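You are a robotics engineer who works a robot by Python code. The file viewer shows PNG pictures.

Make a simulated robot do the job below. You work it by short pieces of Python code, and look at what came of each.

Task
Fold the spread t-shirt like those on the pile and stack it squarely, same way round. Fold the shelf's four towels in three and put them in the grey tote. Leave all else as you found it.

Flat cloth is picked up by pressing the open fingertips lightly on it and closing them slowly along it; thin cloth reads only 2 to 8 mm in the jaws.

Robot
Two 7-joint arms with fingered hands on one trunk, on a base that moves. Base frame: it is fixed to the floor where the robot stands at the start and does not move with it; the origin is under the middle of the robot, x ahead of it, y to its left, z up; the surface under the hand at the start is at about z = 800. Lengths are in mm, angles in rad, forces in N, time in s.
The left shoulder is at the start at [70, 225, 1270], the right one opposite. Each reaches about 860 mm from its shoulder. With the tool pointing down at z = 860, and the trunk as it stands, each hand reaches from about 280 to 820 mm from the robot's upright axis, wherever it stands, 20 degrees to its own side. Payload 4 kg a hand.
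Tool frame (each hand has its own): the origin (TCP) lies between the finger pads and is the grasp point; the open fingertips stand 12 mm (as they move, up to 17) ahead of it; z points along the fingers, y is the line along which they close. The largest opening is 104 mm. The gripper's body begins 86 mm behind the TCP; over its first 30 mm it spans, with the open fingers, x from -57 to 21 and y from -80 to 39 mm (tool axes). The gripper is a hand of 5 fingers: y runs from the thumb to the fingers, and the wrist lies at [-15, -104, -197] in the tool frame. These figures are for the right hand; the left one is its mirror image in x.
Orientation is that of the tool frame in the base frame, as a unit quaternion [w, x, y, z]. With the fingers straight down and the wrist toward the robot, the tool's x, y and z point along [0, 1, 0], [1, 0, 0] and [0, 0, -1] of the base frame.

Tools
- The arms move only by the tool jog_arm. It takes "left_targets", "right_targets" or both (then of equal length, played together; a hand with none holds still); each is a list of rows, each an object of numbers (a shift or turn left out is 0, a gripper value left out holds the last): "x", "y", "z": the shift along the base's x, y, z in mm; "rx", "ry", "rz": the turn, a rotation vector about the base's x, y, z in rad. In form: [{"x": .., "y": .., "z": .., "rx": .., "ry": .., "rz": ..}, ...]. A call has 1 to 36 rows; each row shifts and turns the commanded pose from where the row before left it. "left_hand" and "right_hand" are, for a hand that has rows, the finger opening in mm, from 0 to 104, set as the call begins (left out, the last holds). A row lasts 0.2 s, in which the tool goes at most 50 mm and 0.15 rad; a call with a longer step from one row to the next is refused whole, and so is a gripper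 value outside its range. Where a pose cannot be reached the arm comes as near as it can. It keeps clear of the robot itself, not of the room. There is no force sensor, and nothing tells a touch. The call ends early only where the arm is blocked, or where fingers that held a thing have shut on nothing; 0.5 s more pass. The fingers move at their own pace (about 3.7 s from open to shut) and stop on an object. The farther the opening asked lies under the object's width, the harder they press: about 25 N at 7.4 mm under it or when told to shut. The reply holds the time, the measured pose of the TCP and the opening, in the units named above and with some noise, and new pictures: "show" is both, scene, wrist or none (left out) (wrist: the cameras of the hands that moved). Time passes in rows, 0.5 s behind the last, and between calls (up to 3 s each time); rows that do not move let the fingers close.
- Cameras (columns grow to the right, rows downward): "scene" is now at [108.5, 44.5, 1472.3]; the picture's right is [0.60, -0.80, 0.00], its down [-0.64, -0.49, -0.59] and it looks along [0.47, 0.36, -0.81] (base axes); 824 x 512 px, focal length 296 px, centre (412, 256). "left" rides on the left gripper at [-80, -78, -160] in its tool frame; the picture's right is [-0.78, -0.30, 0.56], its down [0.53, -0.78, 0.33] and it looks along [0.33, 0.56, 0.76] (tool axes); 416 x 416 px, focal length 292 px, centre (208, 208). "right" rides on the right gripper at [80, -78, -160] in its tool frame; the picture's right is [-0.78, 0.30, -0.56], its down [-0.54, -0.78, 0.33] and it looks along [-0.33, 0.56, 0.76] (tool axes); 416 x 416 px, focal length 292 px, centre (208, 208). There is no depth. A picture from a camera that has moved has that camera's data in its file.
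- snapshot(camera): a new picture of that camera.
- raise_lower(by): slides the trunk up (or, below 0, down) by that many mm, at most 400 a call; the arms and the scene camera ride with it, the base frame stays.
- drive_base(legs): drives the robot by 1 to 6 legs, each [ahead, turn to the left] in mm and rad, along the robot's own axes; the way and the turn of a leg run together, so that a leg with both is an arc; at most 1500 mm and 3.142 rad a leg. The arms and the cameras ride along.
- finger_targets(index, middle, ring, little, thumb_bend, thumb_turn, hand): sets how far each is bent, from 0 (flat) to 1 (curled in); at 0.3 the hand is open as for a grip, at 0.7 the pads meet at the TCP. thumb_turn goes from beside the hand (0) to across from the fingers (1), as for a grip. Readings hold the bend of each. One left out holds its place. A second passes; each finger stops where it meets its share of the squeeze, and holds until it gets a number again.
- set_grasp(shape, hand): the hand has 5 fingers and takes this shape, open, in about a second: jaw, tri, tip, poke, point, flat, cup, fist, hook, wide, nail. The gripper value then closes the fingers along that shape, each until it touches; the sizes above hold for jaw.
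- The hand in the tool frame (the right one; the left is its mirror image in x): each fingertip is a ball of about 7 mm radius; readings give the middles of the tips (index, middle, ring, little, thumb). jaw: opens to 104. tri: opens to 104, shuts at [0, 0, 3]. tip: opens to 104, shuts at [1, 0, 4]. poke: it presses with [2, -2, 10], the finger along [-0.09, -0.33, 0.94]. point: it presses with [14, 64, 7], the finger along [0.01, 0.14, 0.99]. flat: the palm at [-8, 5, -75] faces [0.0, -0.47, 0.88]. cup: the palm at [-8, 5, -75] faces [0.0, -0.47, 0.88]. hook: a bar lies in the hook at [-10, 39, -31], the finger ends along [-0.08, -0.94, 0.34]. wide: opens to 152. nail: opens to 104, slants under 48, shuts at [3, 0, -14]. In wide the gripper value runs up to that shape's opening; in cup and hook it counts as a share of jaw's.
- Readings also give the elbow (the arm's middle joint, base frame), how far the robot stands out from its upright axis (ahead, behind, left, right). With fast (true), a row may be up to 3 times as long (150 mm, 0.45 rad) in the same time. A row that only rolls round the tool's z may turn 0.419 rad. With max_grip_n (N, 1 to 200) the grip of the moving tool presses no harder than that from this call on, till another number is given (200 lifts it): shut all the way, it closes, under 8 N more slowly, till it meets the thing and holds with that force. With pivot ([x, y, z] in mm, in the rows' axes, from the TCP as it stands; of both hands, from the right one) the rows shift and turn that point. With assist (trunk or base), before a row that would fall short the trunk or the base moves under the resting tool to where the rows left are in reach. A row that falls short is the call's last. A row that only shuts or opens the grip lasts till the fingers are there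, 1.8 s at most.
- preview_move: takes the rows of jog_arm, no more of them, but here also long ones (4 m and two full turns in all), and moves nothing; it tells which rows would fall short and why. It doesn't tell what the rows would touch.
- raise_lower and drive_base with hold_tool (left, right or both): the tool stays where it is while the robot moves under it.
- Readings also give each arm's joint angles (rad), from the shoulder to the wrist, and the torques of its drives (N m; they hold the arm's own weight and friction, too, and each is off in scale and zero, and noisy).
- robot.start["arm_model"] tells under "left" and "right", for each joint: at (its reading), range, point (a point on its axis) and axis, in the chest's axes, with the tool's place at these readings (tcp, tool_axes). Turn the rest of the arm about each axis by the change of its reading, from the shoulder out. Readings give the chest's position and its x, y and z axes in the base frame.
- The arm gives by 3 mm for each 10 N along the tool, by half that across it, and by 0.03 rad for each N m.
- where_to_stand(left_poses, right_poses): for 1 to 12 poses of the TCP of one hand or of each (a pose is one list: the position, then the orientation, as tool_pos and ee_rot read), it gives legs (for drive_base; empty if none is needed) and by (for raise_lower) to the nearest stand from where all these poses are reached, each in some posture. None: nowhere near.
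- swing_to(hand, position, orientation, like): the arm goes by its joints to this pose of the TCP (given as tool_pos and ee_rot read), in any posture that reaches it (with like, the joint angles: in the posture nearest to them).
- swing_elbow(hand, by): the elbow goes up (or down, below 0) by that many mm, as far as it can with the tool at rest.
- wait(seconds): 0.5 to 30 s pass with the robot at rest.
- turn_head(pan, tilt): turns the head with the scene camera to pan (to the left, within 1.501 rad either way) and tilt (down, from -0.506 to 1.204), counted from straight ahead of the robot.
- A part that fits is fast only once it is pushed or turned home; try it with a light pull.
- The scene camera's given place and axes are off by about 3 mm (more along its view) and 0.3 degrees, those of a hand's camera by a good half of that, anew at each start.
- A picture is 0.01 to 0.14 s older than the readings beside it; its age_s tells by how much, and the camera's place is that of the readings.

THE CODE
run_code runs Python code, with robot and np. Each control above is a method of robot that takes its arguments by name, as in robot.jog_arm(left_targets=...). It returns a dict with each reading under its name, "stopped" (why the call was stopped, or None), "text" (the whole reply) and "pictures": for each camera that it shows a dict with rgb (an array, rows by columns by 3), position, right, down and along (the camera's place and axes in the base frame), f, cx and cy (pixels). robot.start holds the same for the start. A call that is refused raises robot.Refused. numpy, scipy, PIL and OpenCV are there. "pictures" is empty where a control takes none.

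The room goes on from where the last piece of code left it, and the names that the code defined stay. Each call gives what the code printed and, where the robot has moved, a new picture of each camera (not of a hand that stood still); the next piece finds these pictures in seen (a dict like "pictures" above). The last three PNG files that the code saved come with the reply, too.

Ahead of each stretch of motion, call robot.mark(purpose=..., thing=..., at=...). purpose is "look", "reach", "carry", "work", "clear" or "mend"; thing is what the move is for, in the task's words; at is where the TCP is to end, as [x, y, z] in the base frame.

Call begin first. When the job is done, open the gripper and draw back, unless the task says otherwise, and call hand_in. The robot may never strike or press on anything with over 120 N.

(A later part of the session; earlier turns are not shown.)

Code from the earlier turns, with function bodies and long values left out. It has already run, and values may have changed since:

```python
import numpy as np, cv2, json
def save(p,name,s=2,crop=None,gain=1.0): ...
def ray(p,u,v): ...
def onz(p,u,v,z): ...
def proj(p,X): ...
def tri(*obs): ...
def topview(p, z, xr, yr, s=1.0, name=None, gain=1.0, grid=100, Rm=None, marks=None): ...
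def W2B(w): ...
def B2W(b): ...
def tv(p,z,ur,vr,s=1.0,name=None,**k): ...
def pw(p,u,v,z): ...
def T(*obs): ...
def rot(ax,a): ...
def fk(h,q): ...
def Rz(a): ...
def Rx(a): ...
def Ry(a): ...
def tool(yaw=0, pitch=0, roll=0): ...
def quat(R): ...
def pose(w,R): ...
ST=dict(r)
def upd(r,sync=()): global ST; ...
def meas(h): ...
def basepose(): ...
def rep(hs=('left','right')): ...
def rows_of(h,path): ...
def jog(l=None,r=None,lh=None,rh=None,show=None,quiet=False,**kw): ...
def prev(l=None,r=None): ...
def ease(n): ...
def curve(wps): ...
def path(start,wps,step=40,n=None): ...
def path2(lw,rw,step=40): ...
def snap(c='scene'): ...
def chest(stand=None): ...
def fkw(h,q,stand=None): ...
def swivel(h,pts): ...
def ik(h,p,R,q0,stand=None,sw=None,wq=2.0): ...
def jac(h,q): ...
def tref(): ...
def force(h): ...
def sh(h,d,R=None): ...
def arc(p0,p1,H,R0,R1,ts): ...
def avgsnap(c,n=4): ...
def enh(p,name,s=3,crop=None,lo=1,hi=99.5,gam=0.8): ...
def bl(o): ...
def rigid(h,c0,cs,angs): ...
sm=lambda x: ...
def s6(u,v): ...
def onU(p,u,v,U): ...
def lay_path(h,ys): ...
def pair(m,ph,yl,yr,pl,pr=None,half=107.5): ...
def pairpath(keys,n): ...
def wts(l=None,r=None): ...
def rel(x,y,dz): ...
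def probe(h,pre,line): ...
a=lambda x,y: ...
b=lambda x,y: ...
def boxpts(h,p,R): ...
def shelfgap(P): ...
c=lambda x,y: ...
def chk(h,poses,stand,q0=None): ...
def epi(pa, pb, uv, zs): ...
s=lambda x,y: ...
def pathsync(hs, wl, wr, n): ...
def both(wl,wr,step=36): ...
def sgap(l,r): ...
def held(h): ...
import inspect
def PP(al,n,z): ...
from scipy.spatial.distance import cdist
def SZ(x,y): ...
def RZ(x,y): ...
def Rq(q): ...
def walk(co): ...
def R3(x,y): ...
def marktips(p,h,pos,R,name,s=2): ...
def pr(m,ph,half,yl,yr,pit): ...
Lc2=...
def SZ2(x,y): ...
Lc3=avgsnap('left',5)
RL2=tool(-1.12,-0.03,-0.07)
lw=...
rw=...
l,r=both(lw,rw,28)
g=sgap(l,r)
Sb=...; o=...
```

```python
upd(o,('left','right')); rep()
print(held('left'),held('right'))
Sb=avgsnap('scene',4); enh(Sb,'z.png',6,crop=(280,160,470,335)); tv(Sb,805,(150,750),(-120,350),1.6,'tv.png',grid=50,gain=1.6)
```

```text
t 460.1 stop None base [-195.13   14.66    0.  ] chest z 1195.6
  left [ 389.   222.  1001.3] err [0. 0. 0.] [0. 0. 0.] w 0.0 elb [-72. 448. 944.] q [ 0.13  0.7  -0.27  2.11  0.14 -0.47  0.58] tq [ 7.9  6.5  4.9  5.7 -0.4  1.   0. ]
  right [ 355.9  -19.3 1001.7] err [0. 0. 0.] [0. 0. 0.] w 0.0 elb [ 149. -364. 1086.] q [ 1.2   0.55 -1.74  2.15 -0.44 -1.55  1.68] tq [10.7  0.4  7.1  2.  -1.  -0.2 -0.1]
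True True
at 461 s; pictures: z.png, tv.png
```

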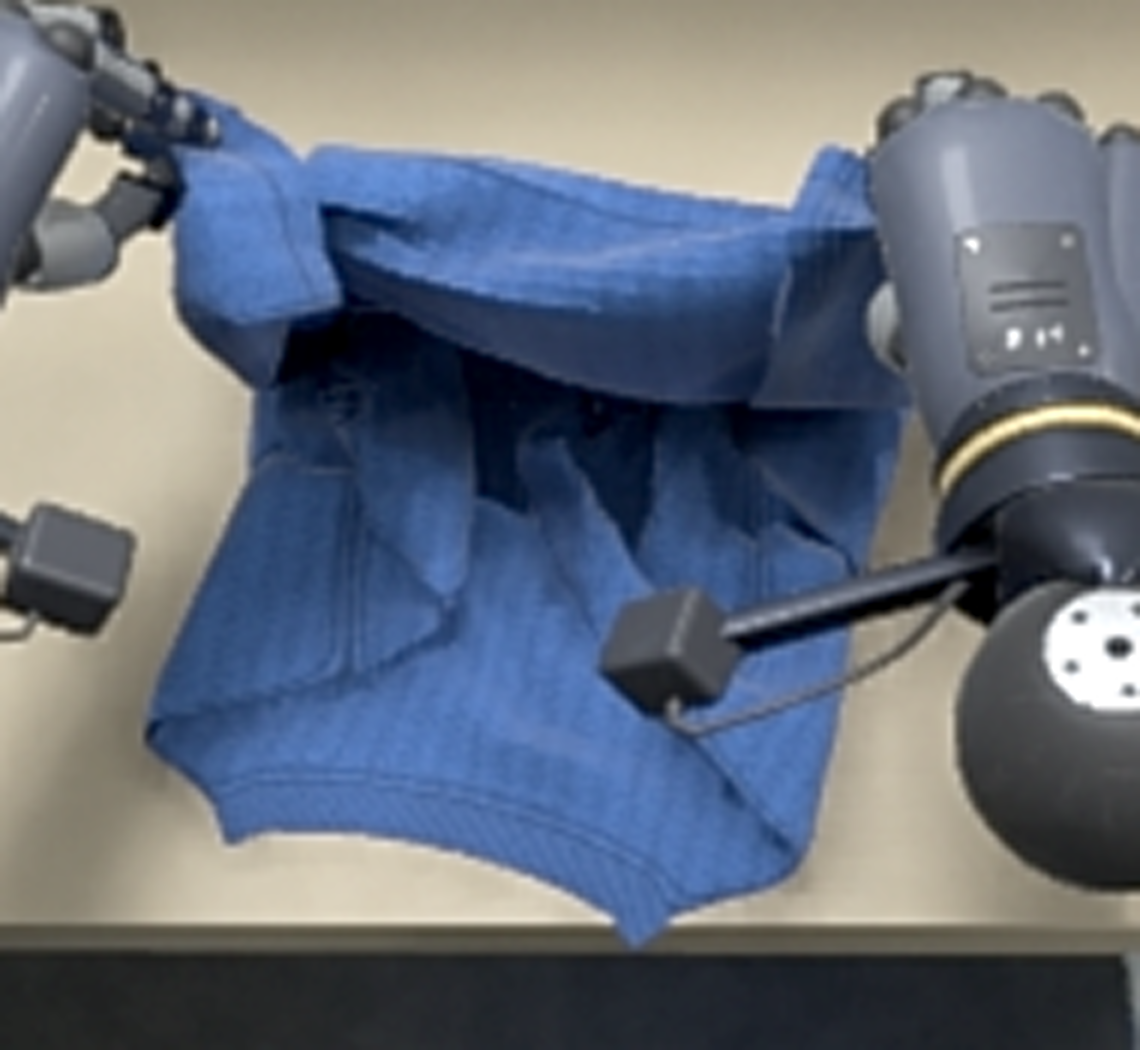

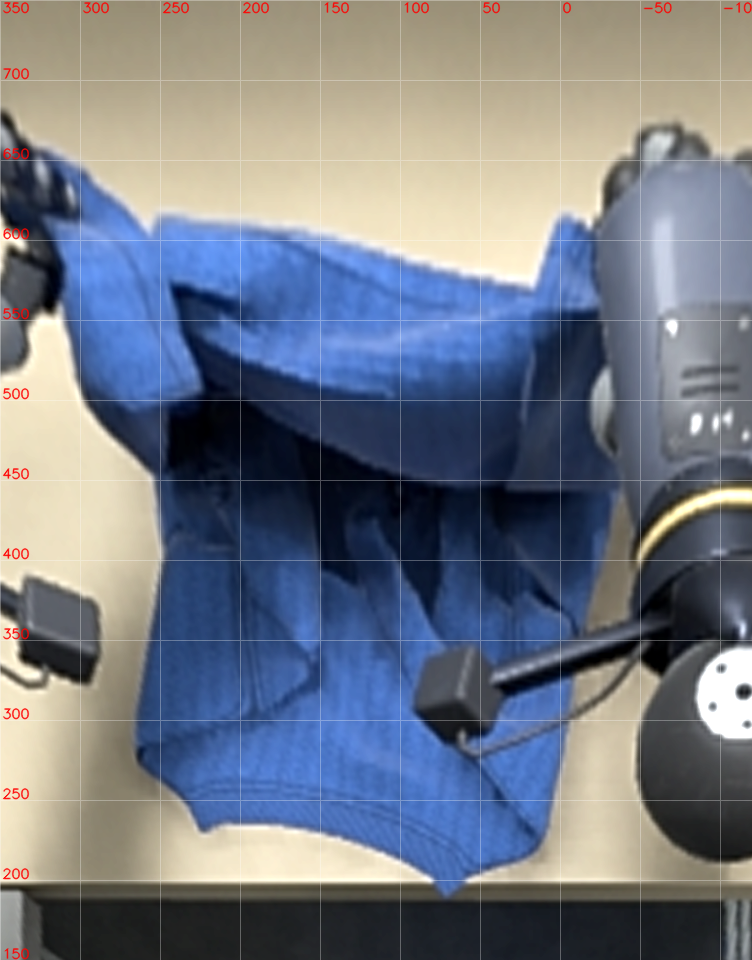

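```python
lw=[(np.array([345,236,952.]),tool(-0.35,0.8)),(np.array([308,242,885.]),tool(-0.42,0.5)),(np.array([296,243,836.]),tool(-0.45,0.25))]
rw=[(np.array([295,-6,952.]),tool(0.12,0.8)),(np.array([250,3,885.]),tool(0.15,0.5)),(np.array([236,6,836.]),tool(0.15,0.25))]
l,r=both(lw,rw,24); print(len(l)); o=prev(l,r)
if 'every row' in o['text']:
    robot.mark(purpose='work',thing='t-shirt hem fold',at=list(W2B([296,243,836])))
    o=jog(l,r)
    print(held('left'),held('right'))
    Lc=avgsnap('left',4); Rc=avgsnap('right',2); Sb=avgsnap('scene',4)
    enh(Sb,'z.png',6,crop=(280,160,470,335)); enh(Lc,'l.png',2); enh(Rc,'r.png',2)
```

```text
12
every row is in reach
left fingertips at the last pose, as now bent (base frame): [[182.0, 333.0, 833.0], [184.0, 353.0, 831.0], [180.0, 367.0, 835.0], [180.0, 382.0, 848.0], [168.0, 342.0, 830.0]]
right fingertips at the last pose, as now bent (base frame): [[218.0, 106.0, 832.0], [228.0, 94.0, 832.0], [231.0, 74.0, 835.0], [237.0, 61.0, 848.0], [209.0, 93.0, 830.0]]
t 463.4 stop None base [-195.13   14.66    0.  ] chest z 1195.8
  left [296.4 243.1 836.8] err [0.4 0.1 0.8] [0.002 0.003 0.001] w 0.0 elb [ -73.  517. 1023.] q [ 0.2   1.03 -0.6   2.08  0.59 -0.7   0.45] tq [ 5.7  8.   4.7  3.8 -0.2  0.4 -0. ]
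  right [237.    5.8 835.6] err [ 1.  -0.2 -0.4] [ 0.    -0.    -0.002] w 0.0 elb [ 129. -339. 1025.] q [ 0.99  0.46 -1.72  2.15  0.01 -1.57  1.62] tq [ 9.5 -0.3  6.   3.1 -0.7 -0.  -0.1]
True True
at 464 s; pictures: scene, right, left, z.png, l.png, r.png
```

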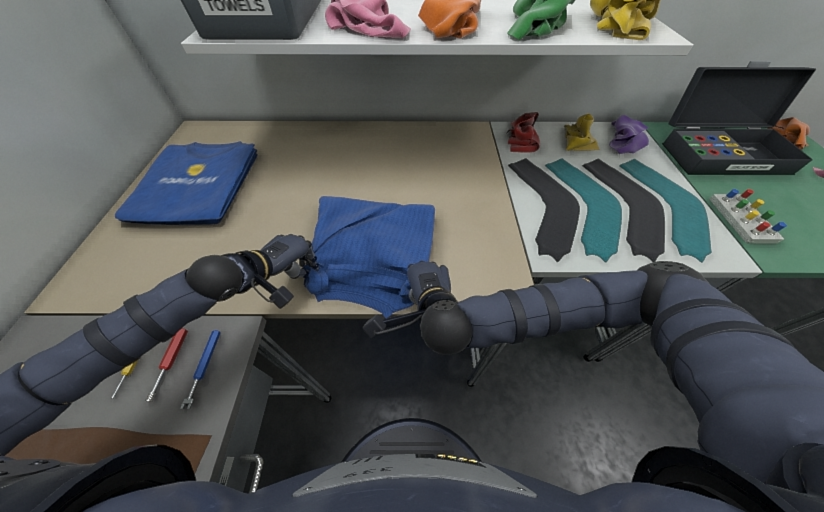

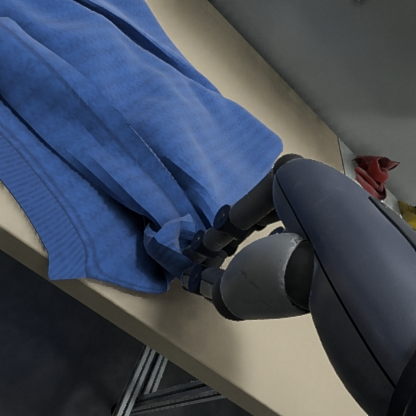

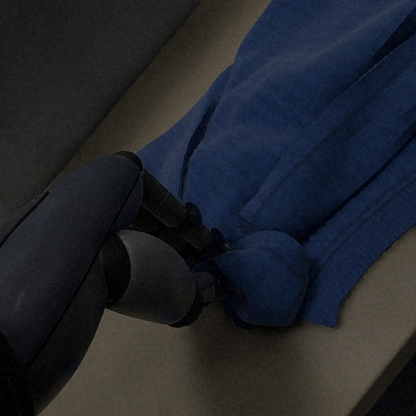

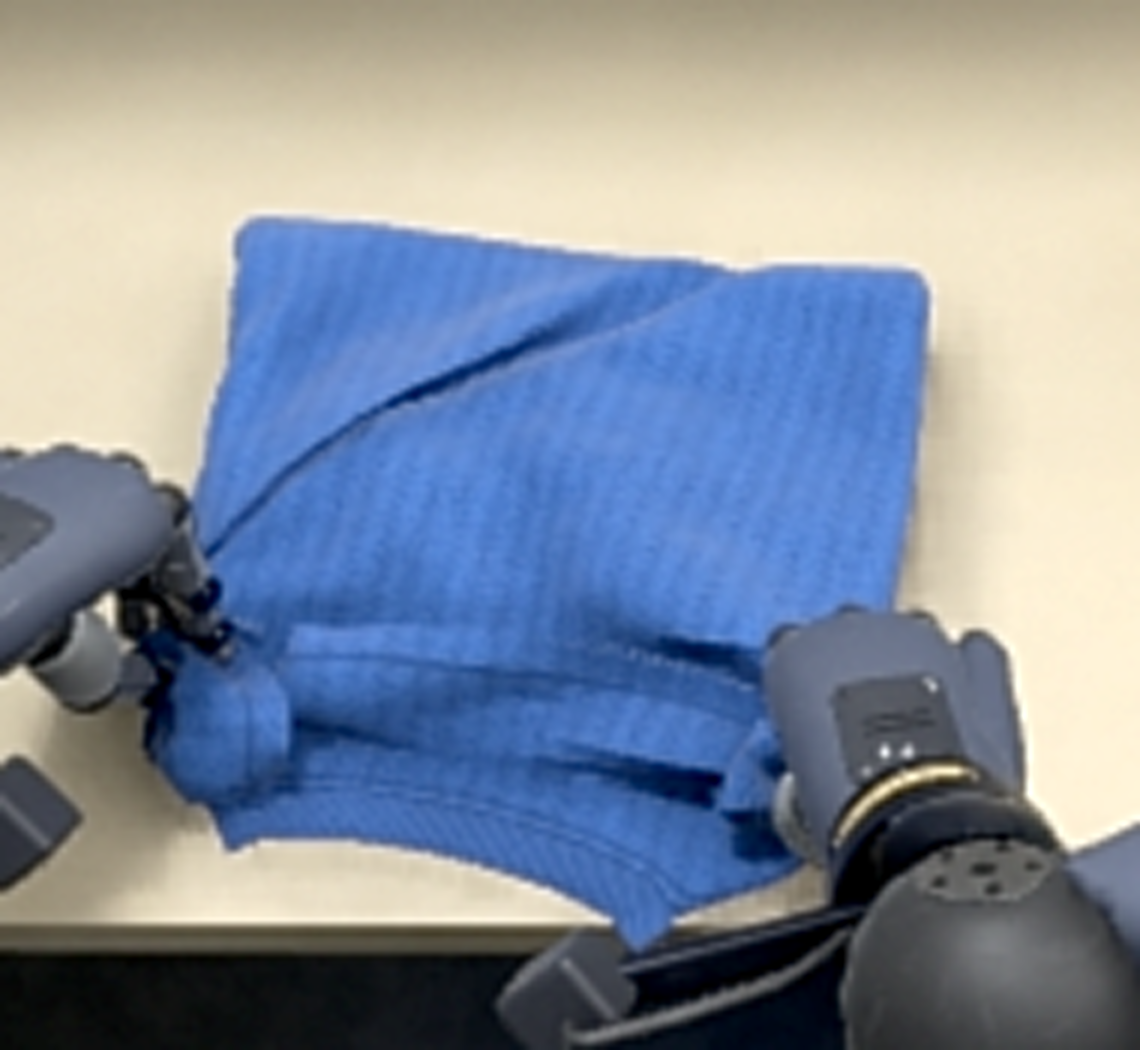

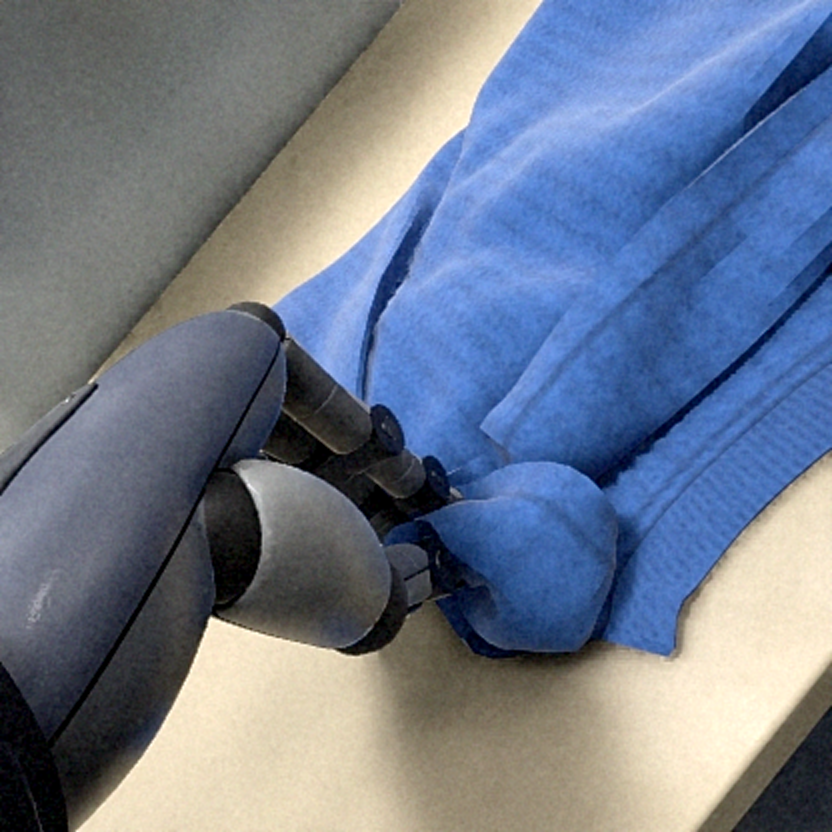

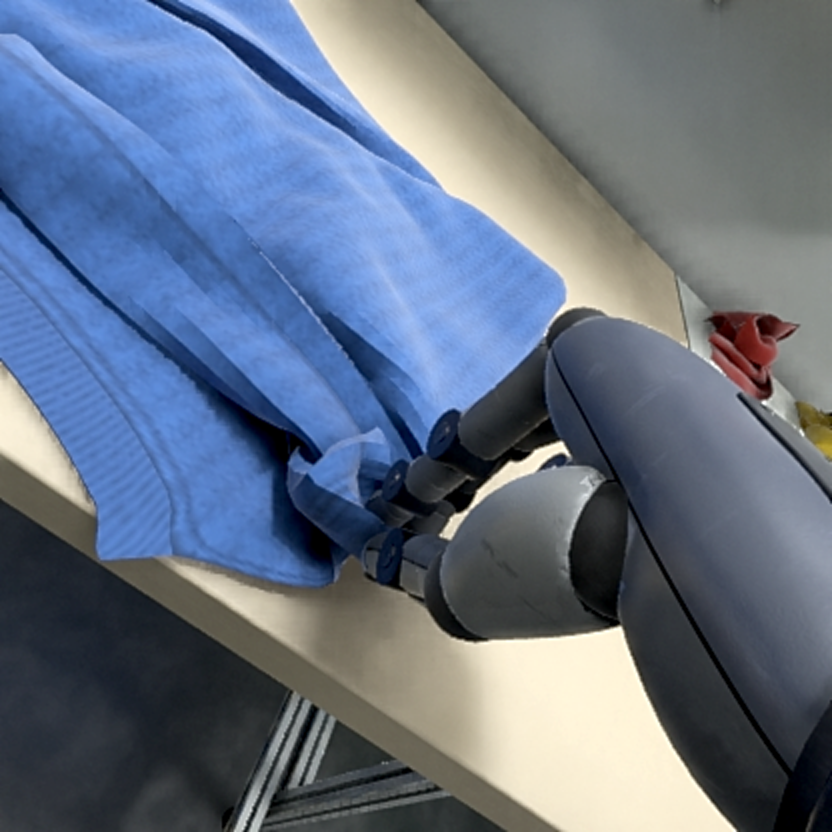

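```python
def SZ3(x,y): return (280+(x+.5)/6-.5,160+(y+.5)/6-.5)
def H2(x,y): return ((x+.5)/2-.5,(y+.5)/2-.5)
print('fold R',T((Sb,*SZ3(925,275)),(Rc,*H2(563,283))))
print('crease at fold',T((Sb,*SZ3(735,273)),(Rc,*H2(443,190))))
print('lip left end',T((Sb,*SZ3(295,627)),(Lc,*H2(481,428))))
print('flap hem R',T((Sb,*SZ3(722,808)),(Rc,*H2(290,470))))
for z in (812,825): 
    print(z,'foldL',pw(Sb,*SZ3(245,222),z).round(),'lip edge',pw(Sb,*SZ3(560,640),z).round(),pw(Sb,*SZ3(750,690),z).round(),'turn',pw(Sb,*SZ3(310,722),z).round(),pw(Sb,*SZ3(520,760),z).round(),pw(Sb,*SZ3(700,778),z).round())
for uv in [(255,245),(320,320),(100,100)]: print('lip',[pw(Rc,*H2(*uv),z).round() for z in (815,825,835)])
for uv in [(100,290),(200,385),(290,430)]: print('turn',[pw(Rc,*H2(*uv),z).round() for z in (808,815,825)])
```

```text
fold R (array([492.1, -38.9, 841.4]), [3.0, 3.0])
crease at fold (array([512.4,  53.2, 822.3]), [10.5, 10.5])
lip left end (array([310. , 207.1, 832.5]), [0.1, 0.1])
flap hem R (array([243. ,  43.4, 814.3]), [1.7, 1.7])
812 foldL [555. 276. 812.] lip edge [318. 108. 812.] [294.  33. 812.] turn [280. 201. 812.] [263. 119. 812.] [256.  51. 812.]
825 foldL [541. 270. 825.] lip edge [309. 106. 825.] [286.  32. 825.] turn [272. 197. 825.] [256. 117. 825.] [248.  50. 825.]
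lip [array([331., 111., 815.]), array([317., 109., 825.]), array([303., 106., 835.])]
lip [array([320.,  70., 815.]), array([307.,  70., 825.]), array([294.,  70., 835.])]
lip [array([338., 194., 815.]), array([323., 186., 825.]), array([309., 178., 835.])]
turn [array([262., 132., 808.]), array([255., 129., 815.]), array([246., 126., 825.])]
turn [array([255.,  87., 808.]), array([249.,  86., 815.]), array([240.,  85., 825.])]
turn [array([265.,  52., 808.]), array([258.,  53., 815.]), array([249.,  54., 825.])]
at 464 s; pictures: none, as the robot has not moved
```

```python
def hp(u,z,pit,dv=0): # pair at centre depth u
    v=124-(u-266)*0.16+dv
    return (np.array([u+26,v+120,z*1.0]),tool(-0.42,pit)),(np.array([u-26,v-120,z*1.0]),tool(0.15,pit))
W=[hp(290,895,0.45),hp(365,965,0.65),hp(440,968,0.7),hp(385,945,0.6),hp(325,880,0.4),hp(302,840,0.2)]
l,r=both([w[0] for w in W],[w[1] for w in W],30); print(len(l),min(sgap(l,r)),l[-1][0],r[-1][0]); o=prev(l,r)
if 'every row' in o['text']:
    robot.mark(purpose='mend',thing='t-shirt hem fold',at=list(W2B(l[-1][0])))
    o=jog(l,r)
    print(held('left'),held('right'))
    Lc=avgsnap('left',4); Rc=avgsnap('right',2); Sb=avgsnap('scene',4)
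    enh(Sb,'z.png',6,crop=(280,160,470,335)); enh(Lc,'l.png',2); enh(Rc,'r.png',2)
```

```text
20 177 [328.   238.24 840.  ] [276.    -1.76 840.  ]
every row is in reach
left fingertips at the last pose, as now bent (base frame): [[214.0, 340.0, 836.0], [214.0, 360.0, 834.0], [211.0, 374.0, 839.0], [210.0, 390.0, 852.0], [198.0, 349.0, 834.0]]
right fingertips at the last pose, as now bent (base frame): [[257.0, 114.0, 836.0], [267.0, 102.0, 835.0], [271.0, 82.0, 839.0], [277.0, 70.0, 852.0], [249.0, 102.0, 834.0]]
t 468.6 stop None base [-195.13   14.66    0.  ] chest z 1195.5
  left [328.5 238.1 840.2] err [ 0.5 -0.2  0.2] [-0.001  0.004  0.002] w 0.0 elb [ -38.  502. 1013.] q [ 0.37  0.95 -0.68  1.99  0.65 -0.81  0.42] tq [ 8.7  7.4  5.5  4.1 -0.2  0.5 -0. ]
  right [276.8  -1.3 839.5] err [ 0.8  0.4 -0.5] [ 0.002 -0.    -0.001] w 0.0 elb [ 139. -346. 1047.] q [ 1.06  0.49 -1.68  2.06  0.16 -1.44  1.57] tq [ 9.9  0.1  6.5  2.8 -0.7  0.1 -0. ]
True True
at 469 s; pictures: scene, right, left, z.png, l.png, r.png
```

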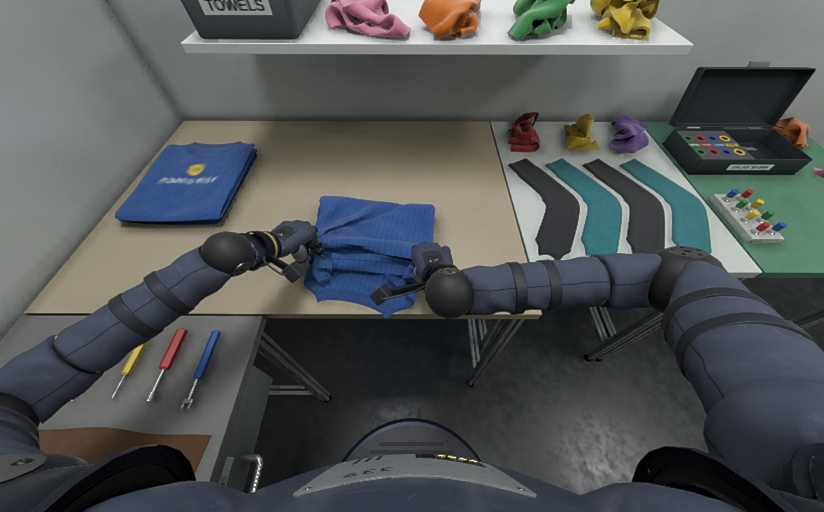

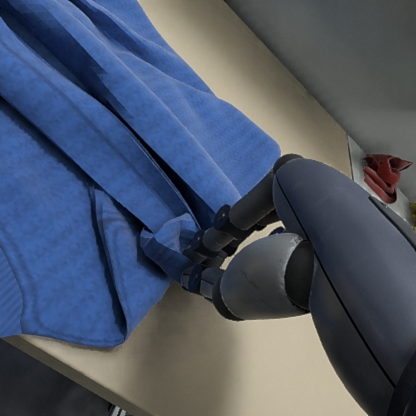

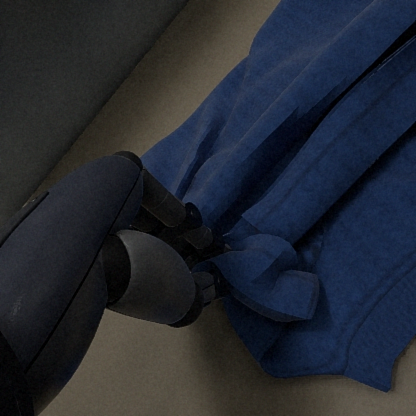

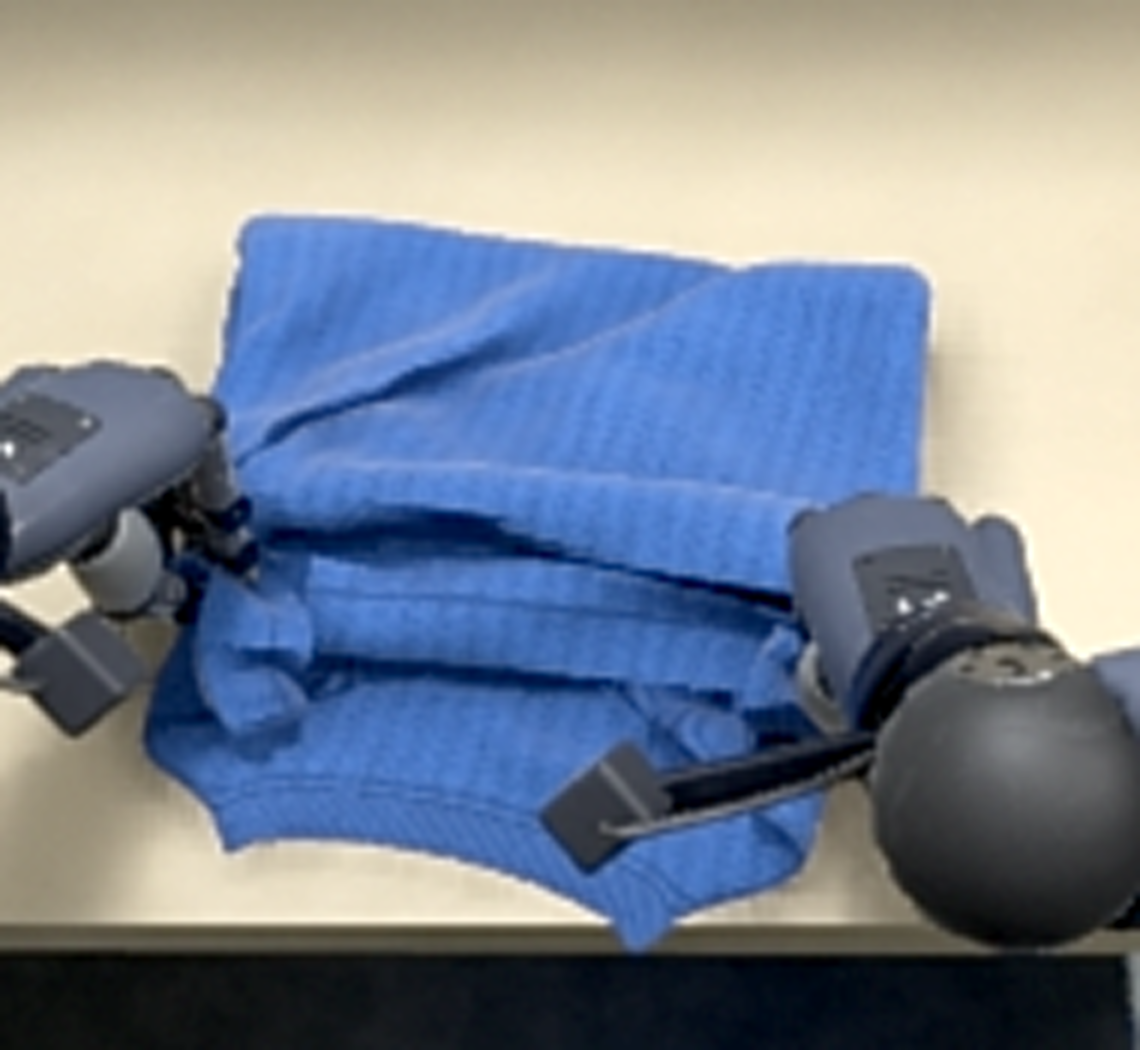

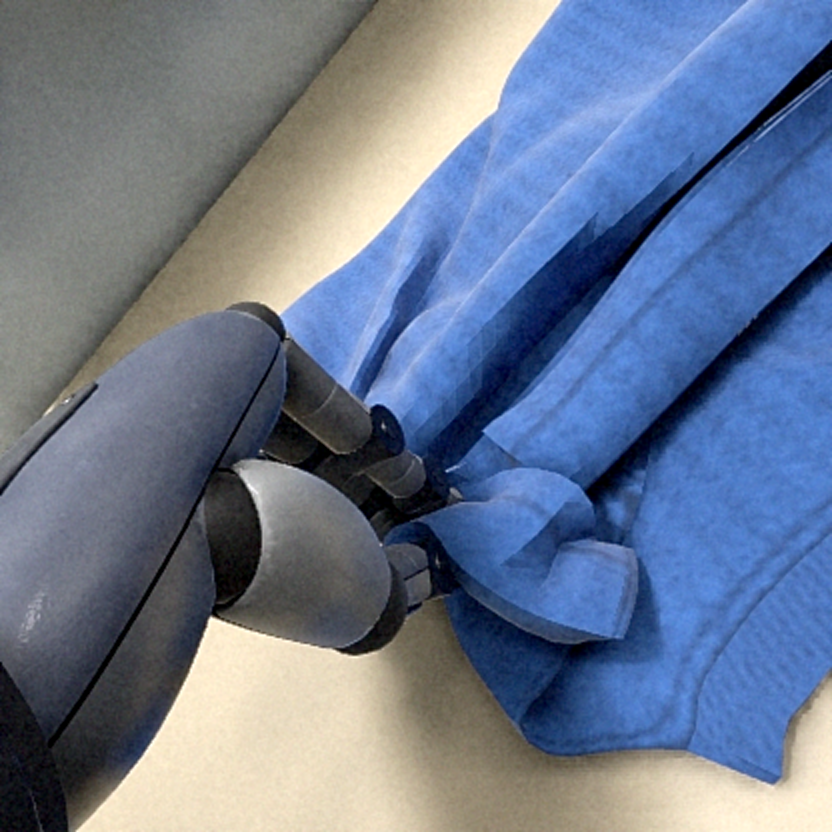

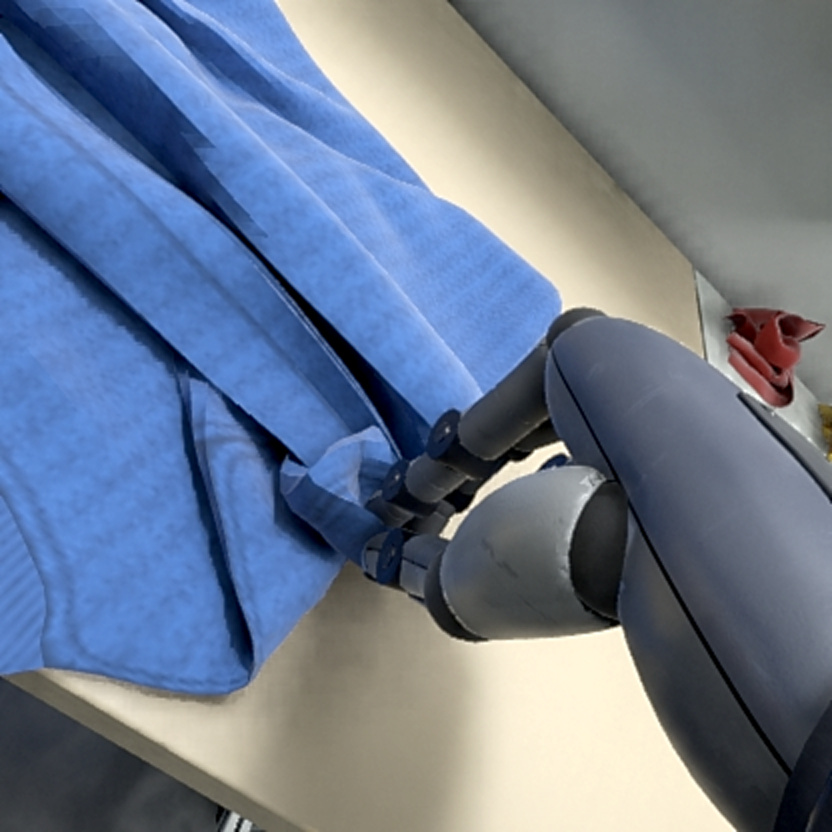

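```python
robot.mark(purpose='clear',thing='t-shirt hem',at=list(W2B([255,225,880])))
RLs=tool(-0.35,0.12); RRs=tool(0.05,0.12)
l1,r1=pathsync(None,[(np.array([327,236,837.]),RLs)],[(np.array([276,0,836.]),RRs)],5)
l2=path(l1[-1],[(np.array([300,226,835.]),RLs),(np.array([255,228,830.]),RLs),(np.array([232,234,850.]),RLs),(np.array([240,240,890.]),tool(-0.4,0.12))],n=11)
r2=path(r1[-1],[(np.array([250,18,832.]),RRs),(np.array([205,32,827.]),RRs),(np.array([182,30,848.]),RRs),(np.array([195,15,890.]),tool(0.3,0.12))],n=11)
l=l1+l2; r=r1+r2; o=prev(l,r)
```

```text
every row is in reach
left fingertips at the last pose, as now bent (base frame): [[132.0, 308.0, 886.0], [132.0, 328.0, 884.0], [128.0, 342.0, 889.0], [129.0, 358.0, 902.0], [116.0, 316.0, 885.0]]
right fingertips at the last pose, as now bent (base frame): [[174.0, 97.0, 885.0], [186.0, 88.0, 884.0], [192.0, 69.0, 889.0], [202.0, 58.0, 902.0], [168.0, 85.0, 884.0]]
at 469 s; pictures: scene
```

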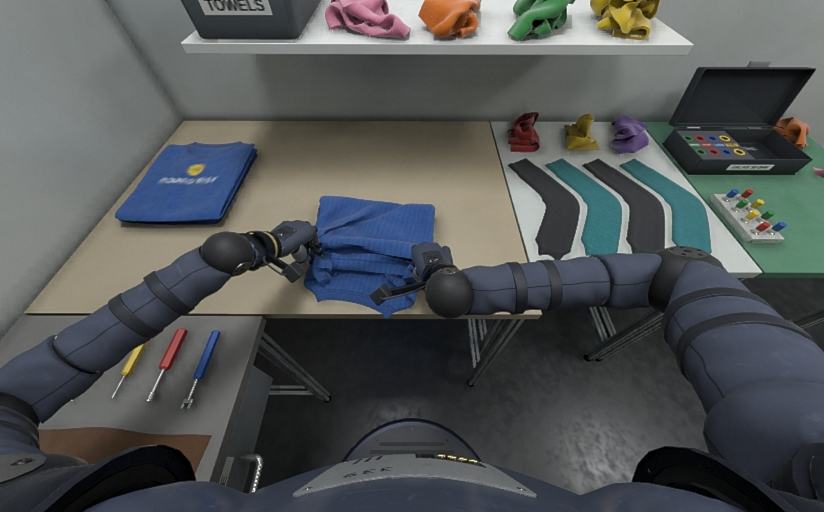

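```python
o=jog(l1,r1,lh=40,rh=36)
Lc=avgsnap('left',4); Rc=avgsnap('right',2); Sb=avgsnap('scene',4)
enh(Sb,'z.png',6,crop=(280,160,470,335)); enh(Lc,'l.png',2); enh(Rc,'r.png',2)
```

```text
t 470.6 stop None base [-195.13   14.66    0.  ] chest z 1195.4
  left [327.5 236.1 837.1] err [0.5 0.1 0.1] [-0.001 -0.002  0.001] w 41.0 elb [ -26.  492. 1005.] q [ 0.4   0.9  -0.69  1.99  0.61 -0.96  0.49] tq [ 8.8  6.9  5.7  4.2 -0.4  0.8  0. ]
  right [ 2.767e+02 -2.000e-01  8.360e+02] err [ 0.7 -0.2  0. ] [-0.001 -0.006 -0.002] w 36.2 elb [ 144. -331. 1042.] q [ 1.05  0.44 -1.63  2.02  0.25 -1.54  1.59] tq [10.4 -0.5  6.8  2.4 -0.8  0.  -0. ]
at 471 s; pictures: scene, right, left, z.png, l.png, r.png
```

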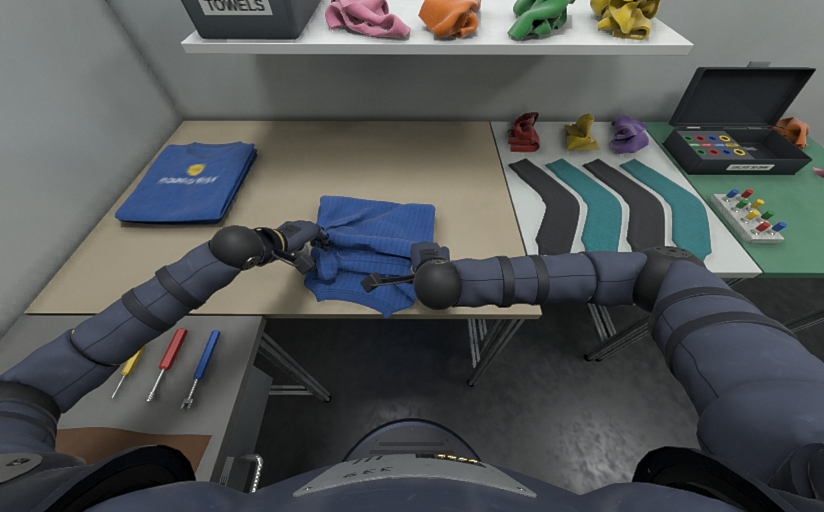

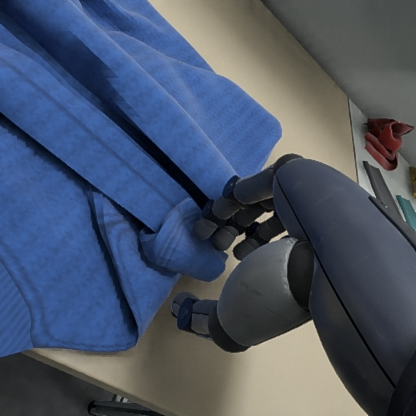

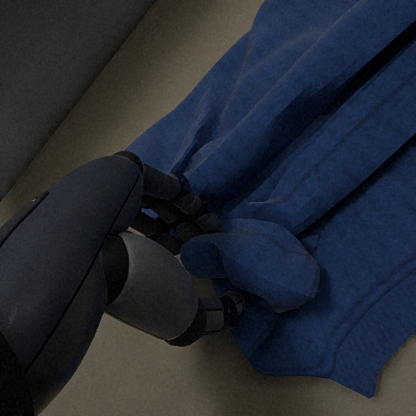

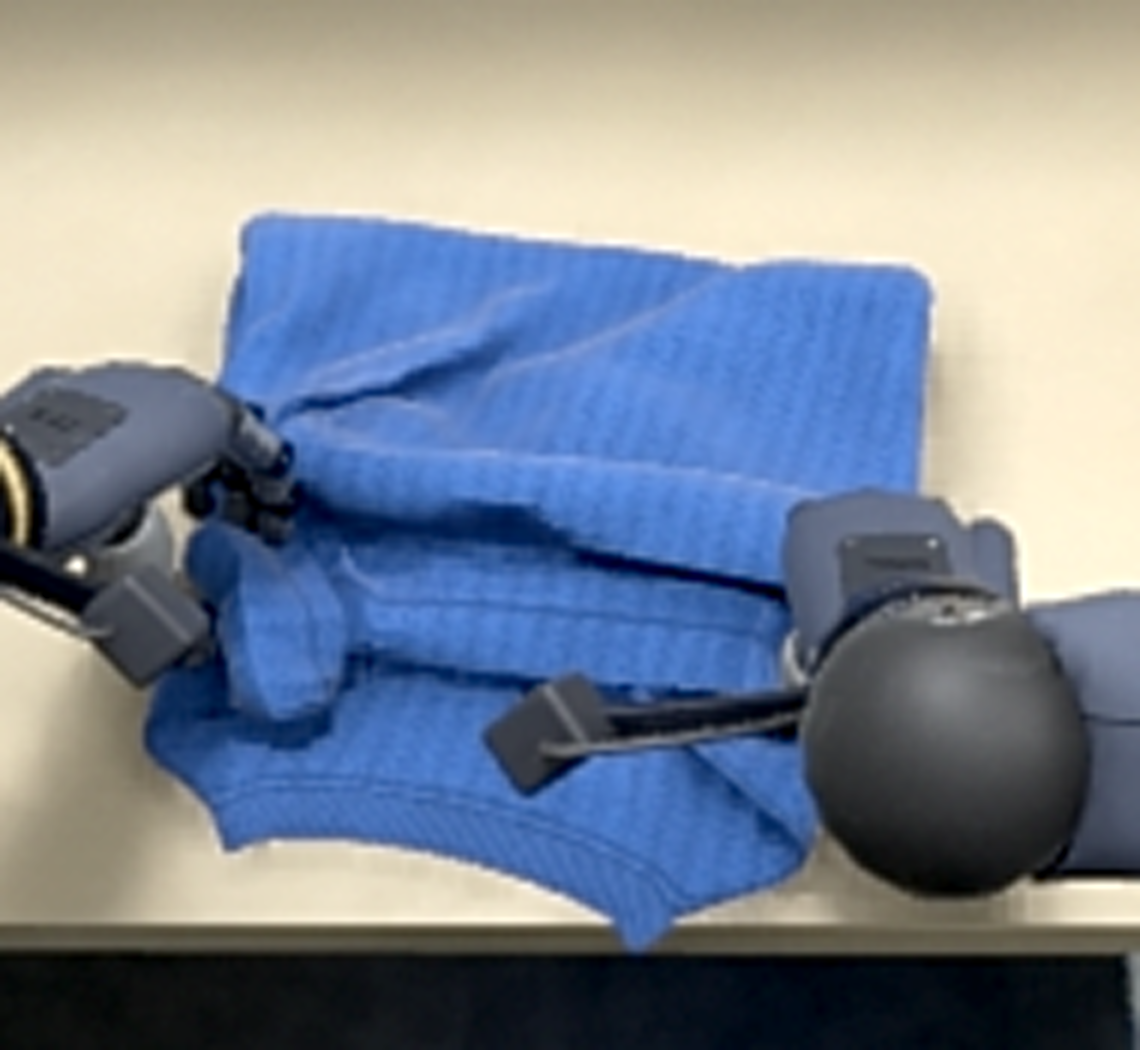

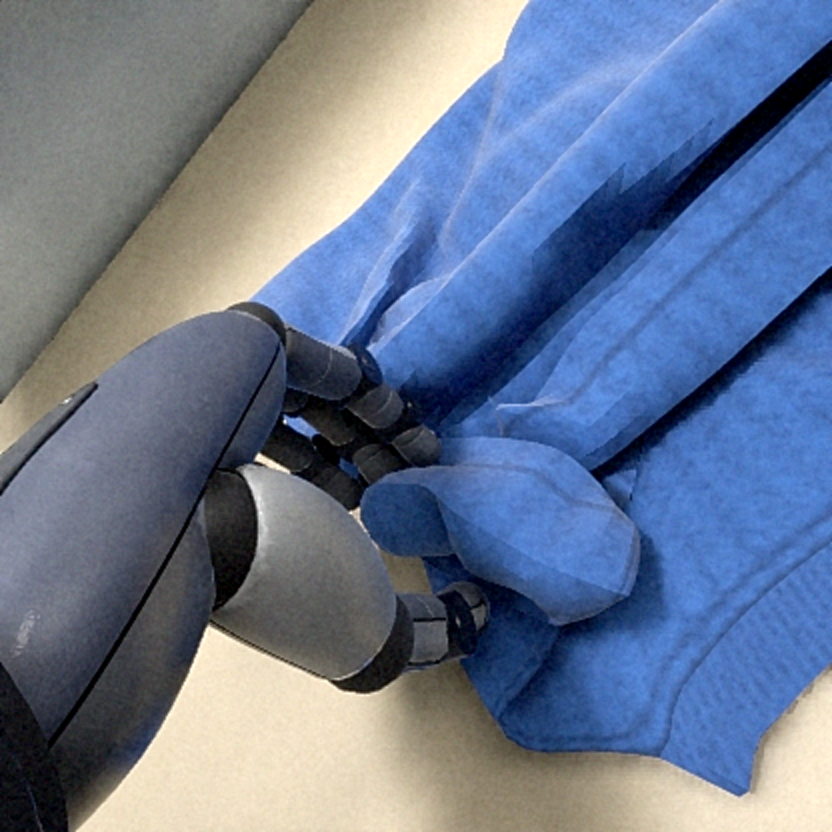

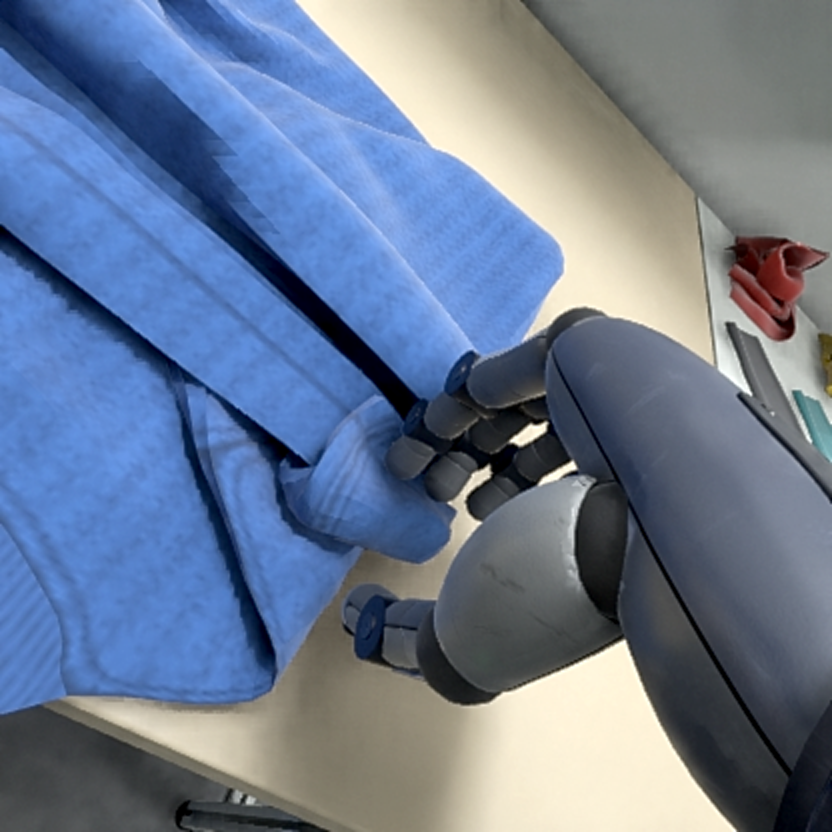

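```python
enh(Rc,'r.png',4,crop=(0,20,250,300)); enh(Lc,'l.png',4,crop=(170,10,416,330))
def linez(pa,ua,pb,ubs):
    # point ua of picture pa on the polyline ubs of picture pb
    best=None
    for z in np.arange(800,900,0.5):
        X=pw(pa,*ua,z); q=proj(pb,W2B(X))
        for i in range(len(ubs)-1):
            a0=np.array(ubs[i],float); a1=np.array(ubs[i+1],float); t=np.clip((q-a0)@(a1-a0)/((a1-a0)@(a1-a0)),0,1)
            d=np.linalg.norm(a0+t*(a1-a0)-q)
            if best is None or d<best[0]: best=(d,X)
    return best[1].round(),round(best[0],1)
edgeS=[SZ3(370,578),SZ3(480,570),SZ3(600,575),SZ3(700,588),SZ3(780,603)]
turnS=[SZ3(370,655),SZ3(480,668),SZ3(620,685),SZ3(780,695)]
ripS=[SZ3(350,450),SZ3(500,450),SZ3(650,465),SZ3(800,492)]
for uv in [(100,148),(200,237),(290,300),(370,385)]: print('edge',linez(Rc,H2(*uv),Sb,edgeS))
for uv in [(90,297),(180,365),(300,455)]: print('turn',linez(Rc,H2(*uv),Sb,turnS))
for uv in [(230,85),(350,205),(450,330)]: print('ripple',linez(Rc,H2(*uv),Sb,ripS))
for uv in [(560,365),(650,270),(760,160)]: print('edgeL',linez(Lc,H2(*uv),Sb,edgeS))
```

```text
edge (array([340., 149., 827.]), np.float64(0.0))
edge (array([350., 111., 812.]), np.float64(0.0))
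edge (array([330.,  71., 834.]), np.float64(0.0))
edge (array([327.,  29., 826.]), np.float64(0.0))
turn (array([307., 124., 800.]), np.float64(1.0))
turn (array([304.,  88., 800.]), np.float64(0.1))
turn (array([298.,  35., 805.]), np.float64(0.0))
ripple (array([382., 132., 852.]), np.float64(0.1))
ripple (array([376.,  74., 850.]), np.float64(0.0))
ripple (array([367.,  12., 840.]), np.float64(1.1))
edgeL (array([339., 168., 826.]), np.float64(0.0))
edgeL (array([358., 113., 800.]), np.float64(0.2))
edgeL (array([347.,  65., 809.]), np.float64(0.0))
at 471 s; pictures: r.png, l.png
```

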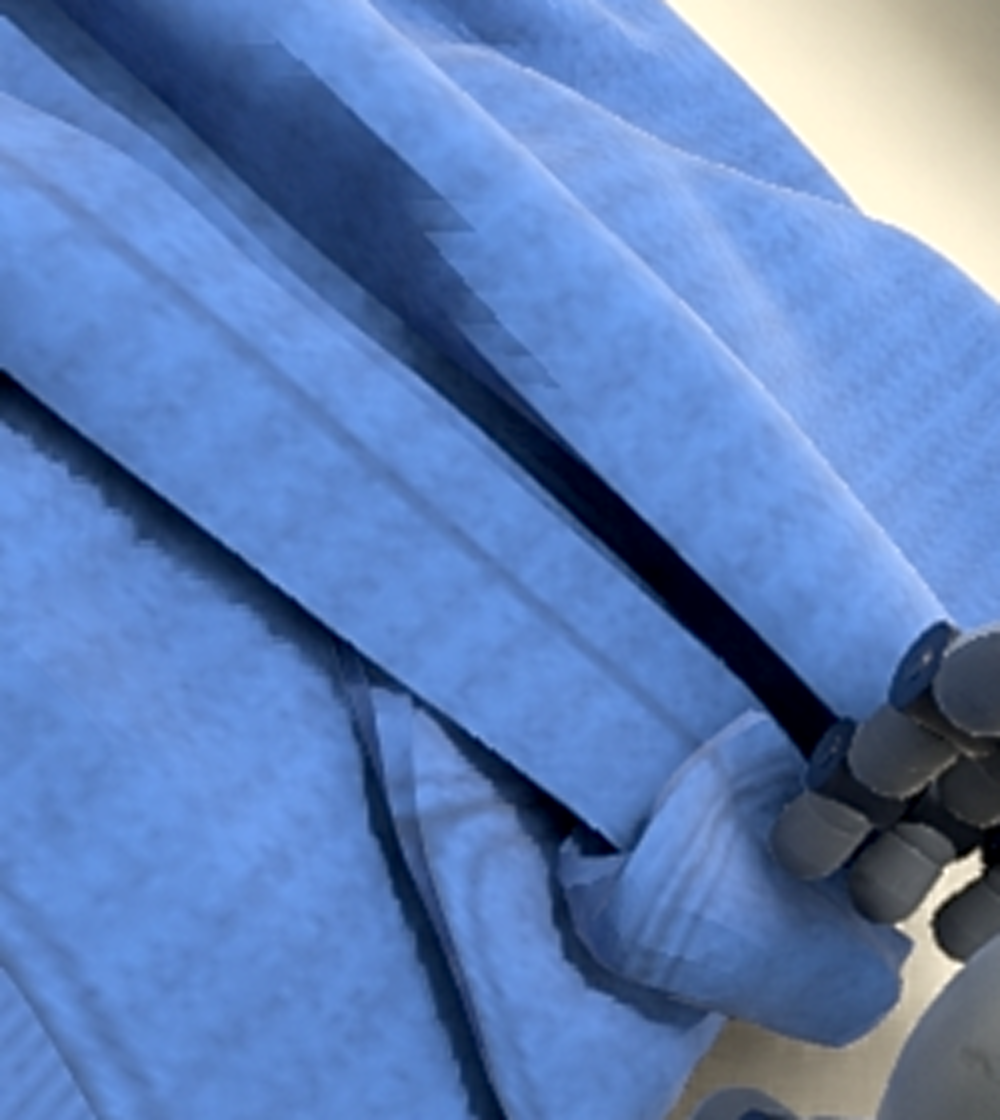

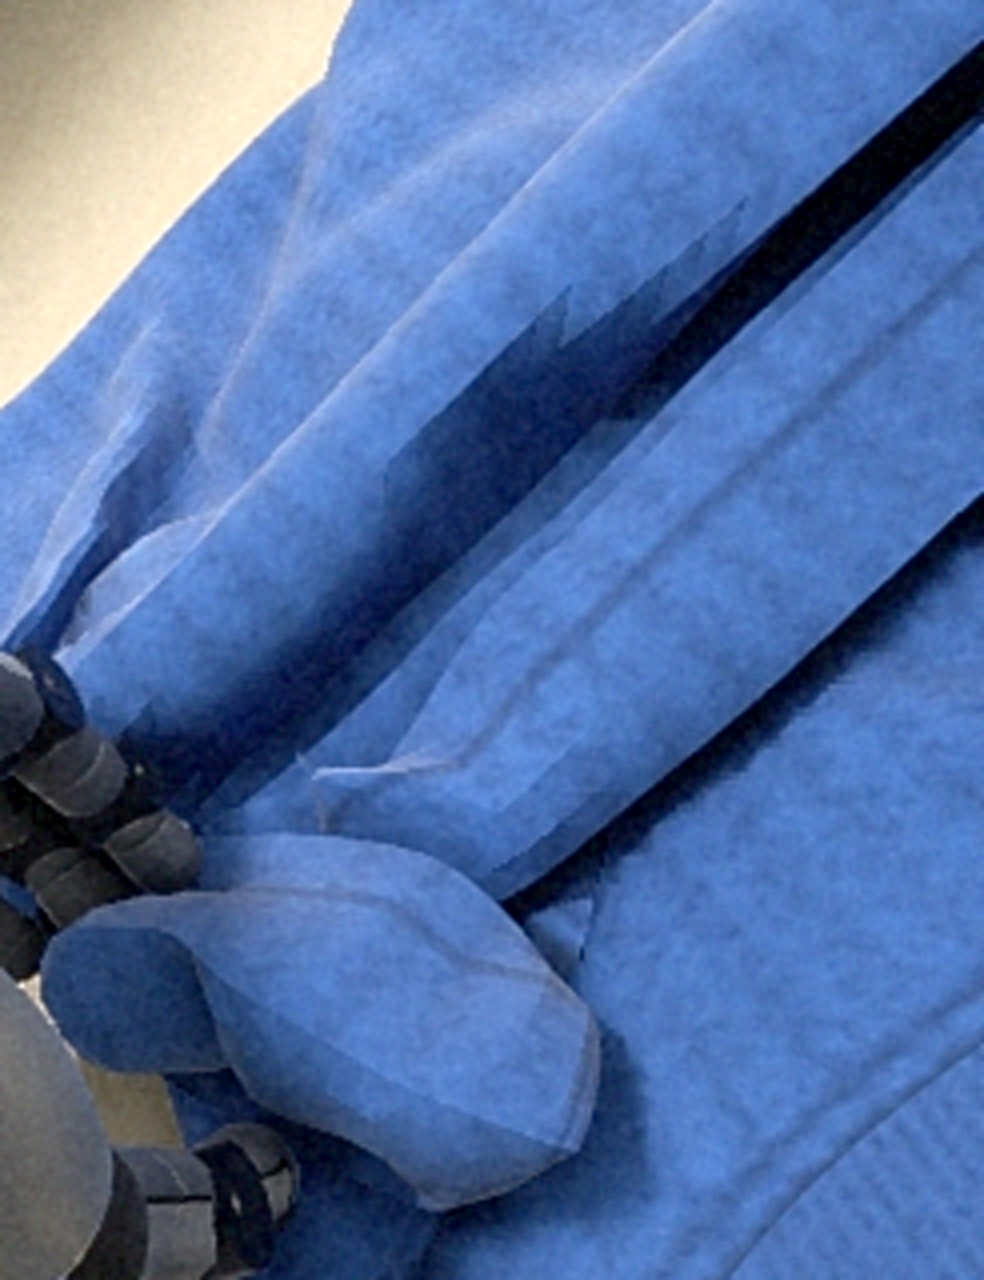

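```python
RLs=tool(-0.3,-0.05); RRs=tool(0.15,0.0)
lw=[(np.array([328,232,838.]),tool(-0.33,0.05)),(np.array([330,222,838.]),RLs),(np.array([328,214,833.]),RLs),(np.array([283,216,828.]),RLs),(np.array([238,224,824.]),RLs),(np.array([222,230,850.]),RLs),(np.array([232,240,888.]),tool(-0.4,0.08))]
rw=[(np.array([288,20,851.]),tool(0.12,0.06)),(np.array([314,34,848.]),RRs),(np.array([317,36,832.]),RRs),(np.array([262,40,825.]),RRs),(np.array([200,44,821.]),RRs),(np.array([184,40,848.]),tool(0.2,0.05)),(np.array([195,22,888.]),tool(0.4,0.12))]
l,r=both(lw,rw,14); print(len(l)); o=prev(l,r)
cam=lambda h,x: x[0]+x[1]@np.array([-80 if h=='left' else 80,-78,-160])
print([round(np.linalg.norm(cam('left',a_)-cam('right',b_))) for a_,b_ in zip(l,r)])
print([round(cdist(boxpts('left',*a_),np.vstack([boxpts('right',*b_),cam('right',b_)])).min()) for a_,b_ in zip(l,r)])
```

```text
28
every row is in reach
left fingertips at the last pose, as now bent (base frame): [[149.0, 306.0, 886.0], [148.0, 323.0, 886.0], [149.0, 340.0, 890.0], [150.0, 355.0, 902.0], [93.0, 312.0, 883.0]]
right fingertips at the last pose, as now bent (base frame): [[185.0, 118.0, 887.0], [197.0, 107.0, 887.0], [210.0, 95.0, 891.0], [221.0, 85.0, 903.0], [153.0, 77.0, 881.0]]
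[121, 114, 105, 96, 84, 72, 63, 56, 55, 55, 55, 56, 57, 58, 60, 63, 65, 67, 73, 80, 88, 96, 106, 116, 126, 137, 146, 150]
[175, 167, 157, 147, 136, 127, 118, 111, 110, 110, 110, 110, 110, 111, 112, 114, 116, 118, 120, 124, 127, 130, 133, 136, 139, 143, 146, 148]
at 471 s; pictures: scene
```

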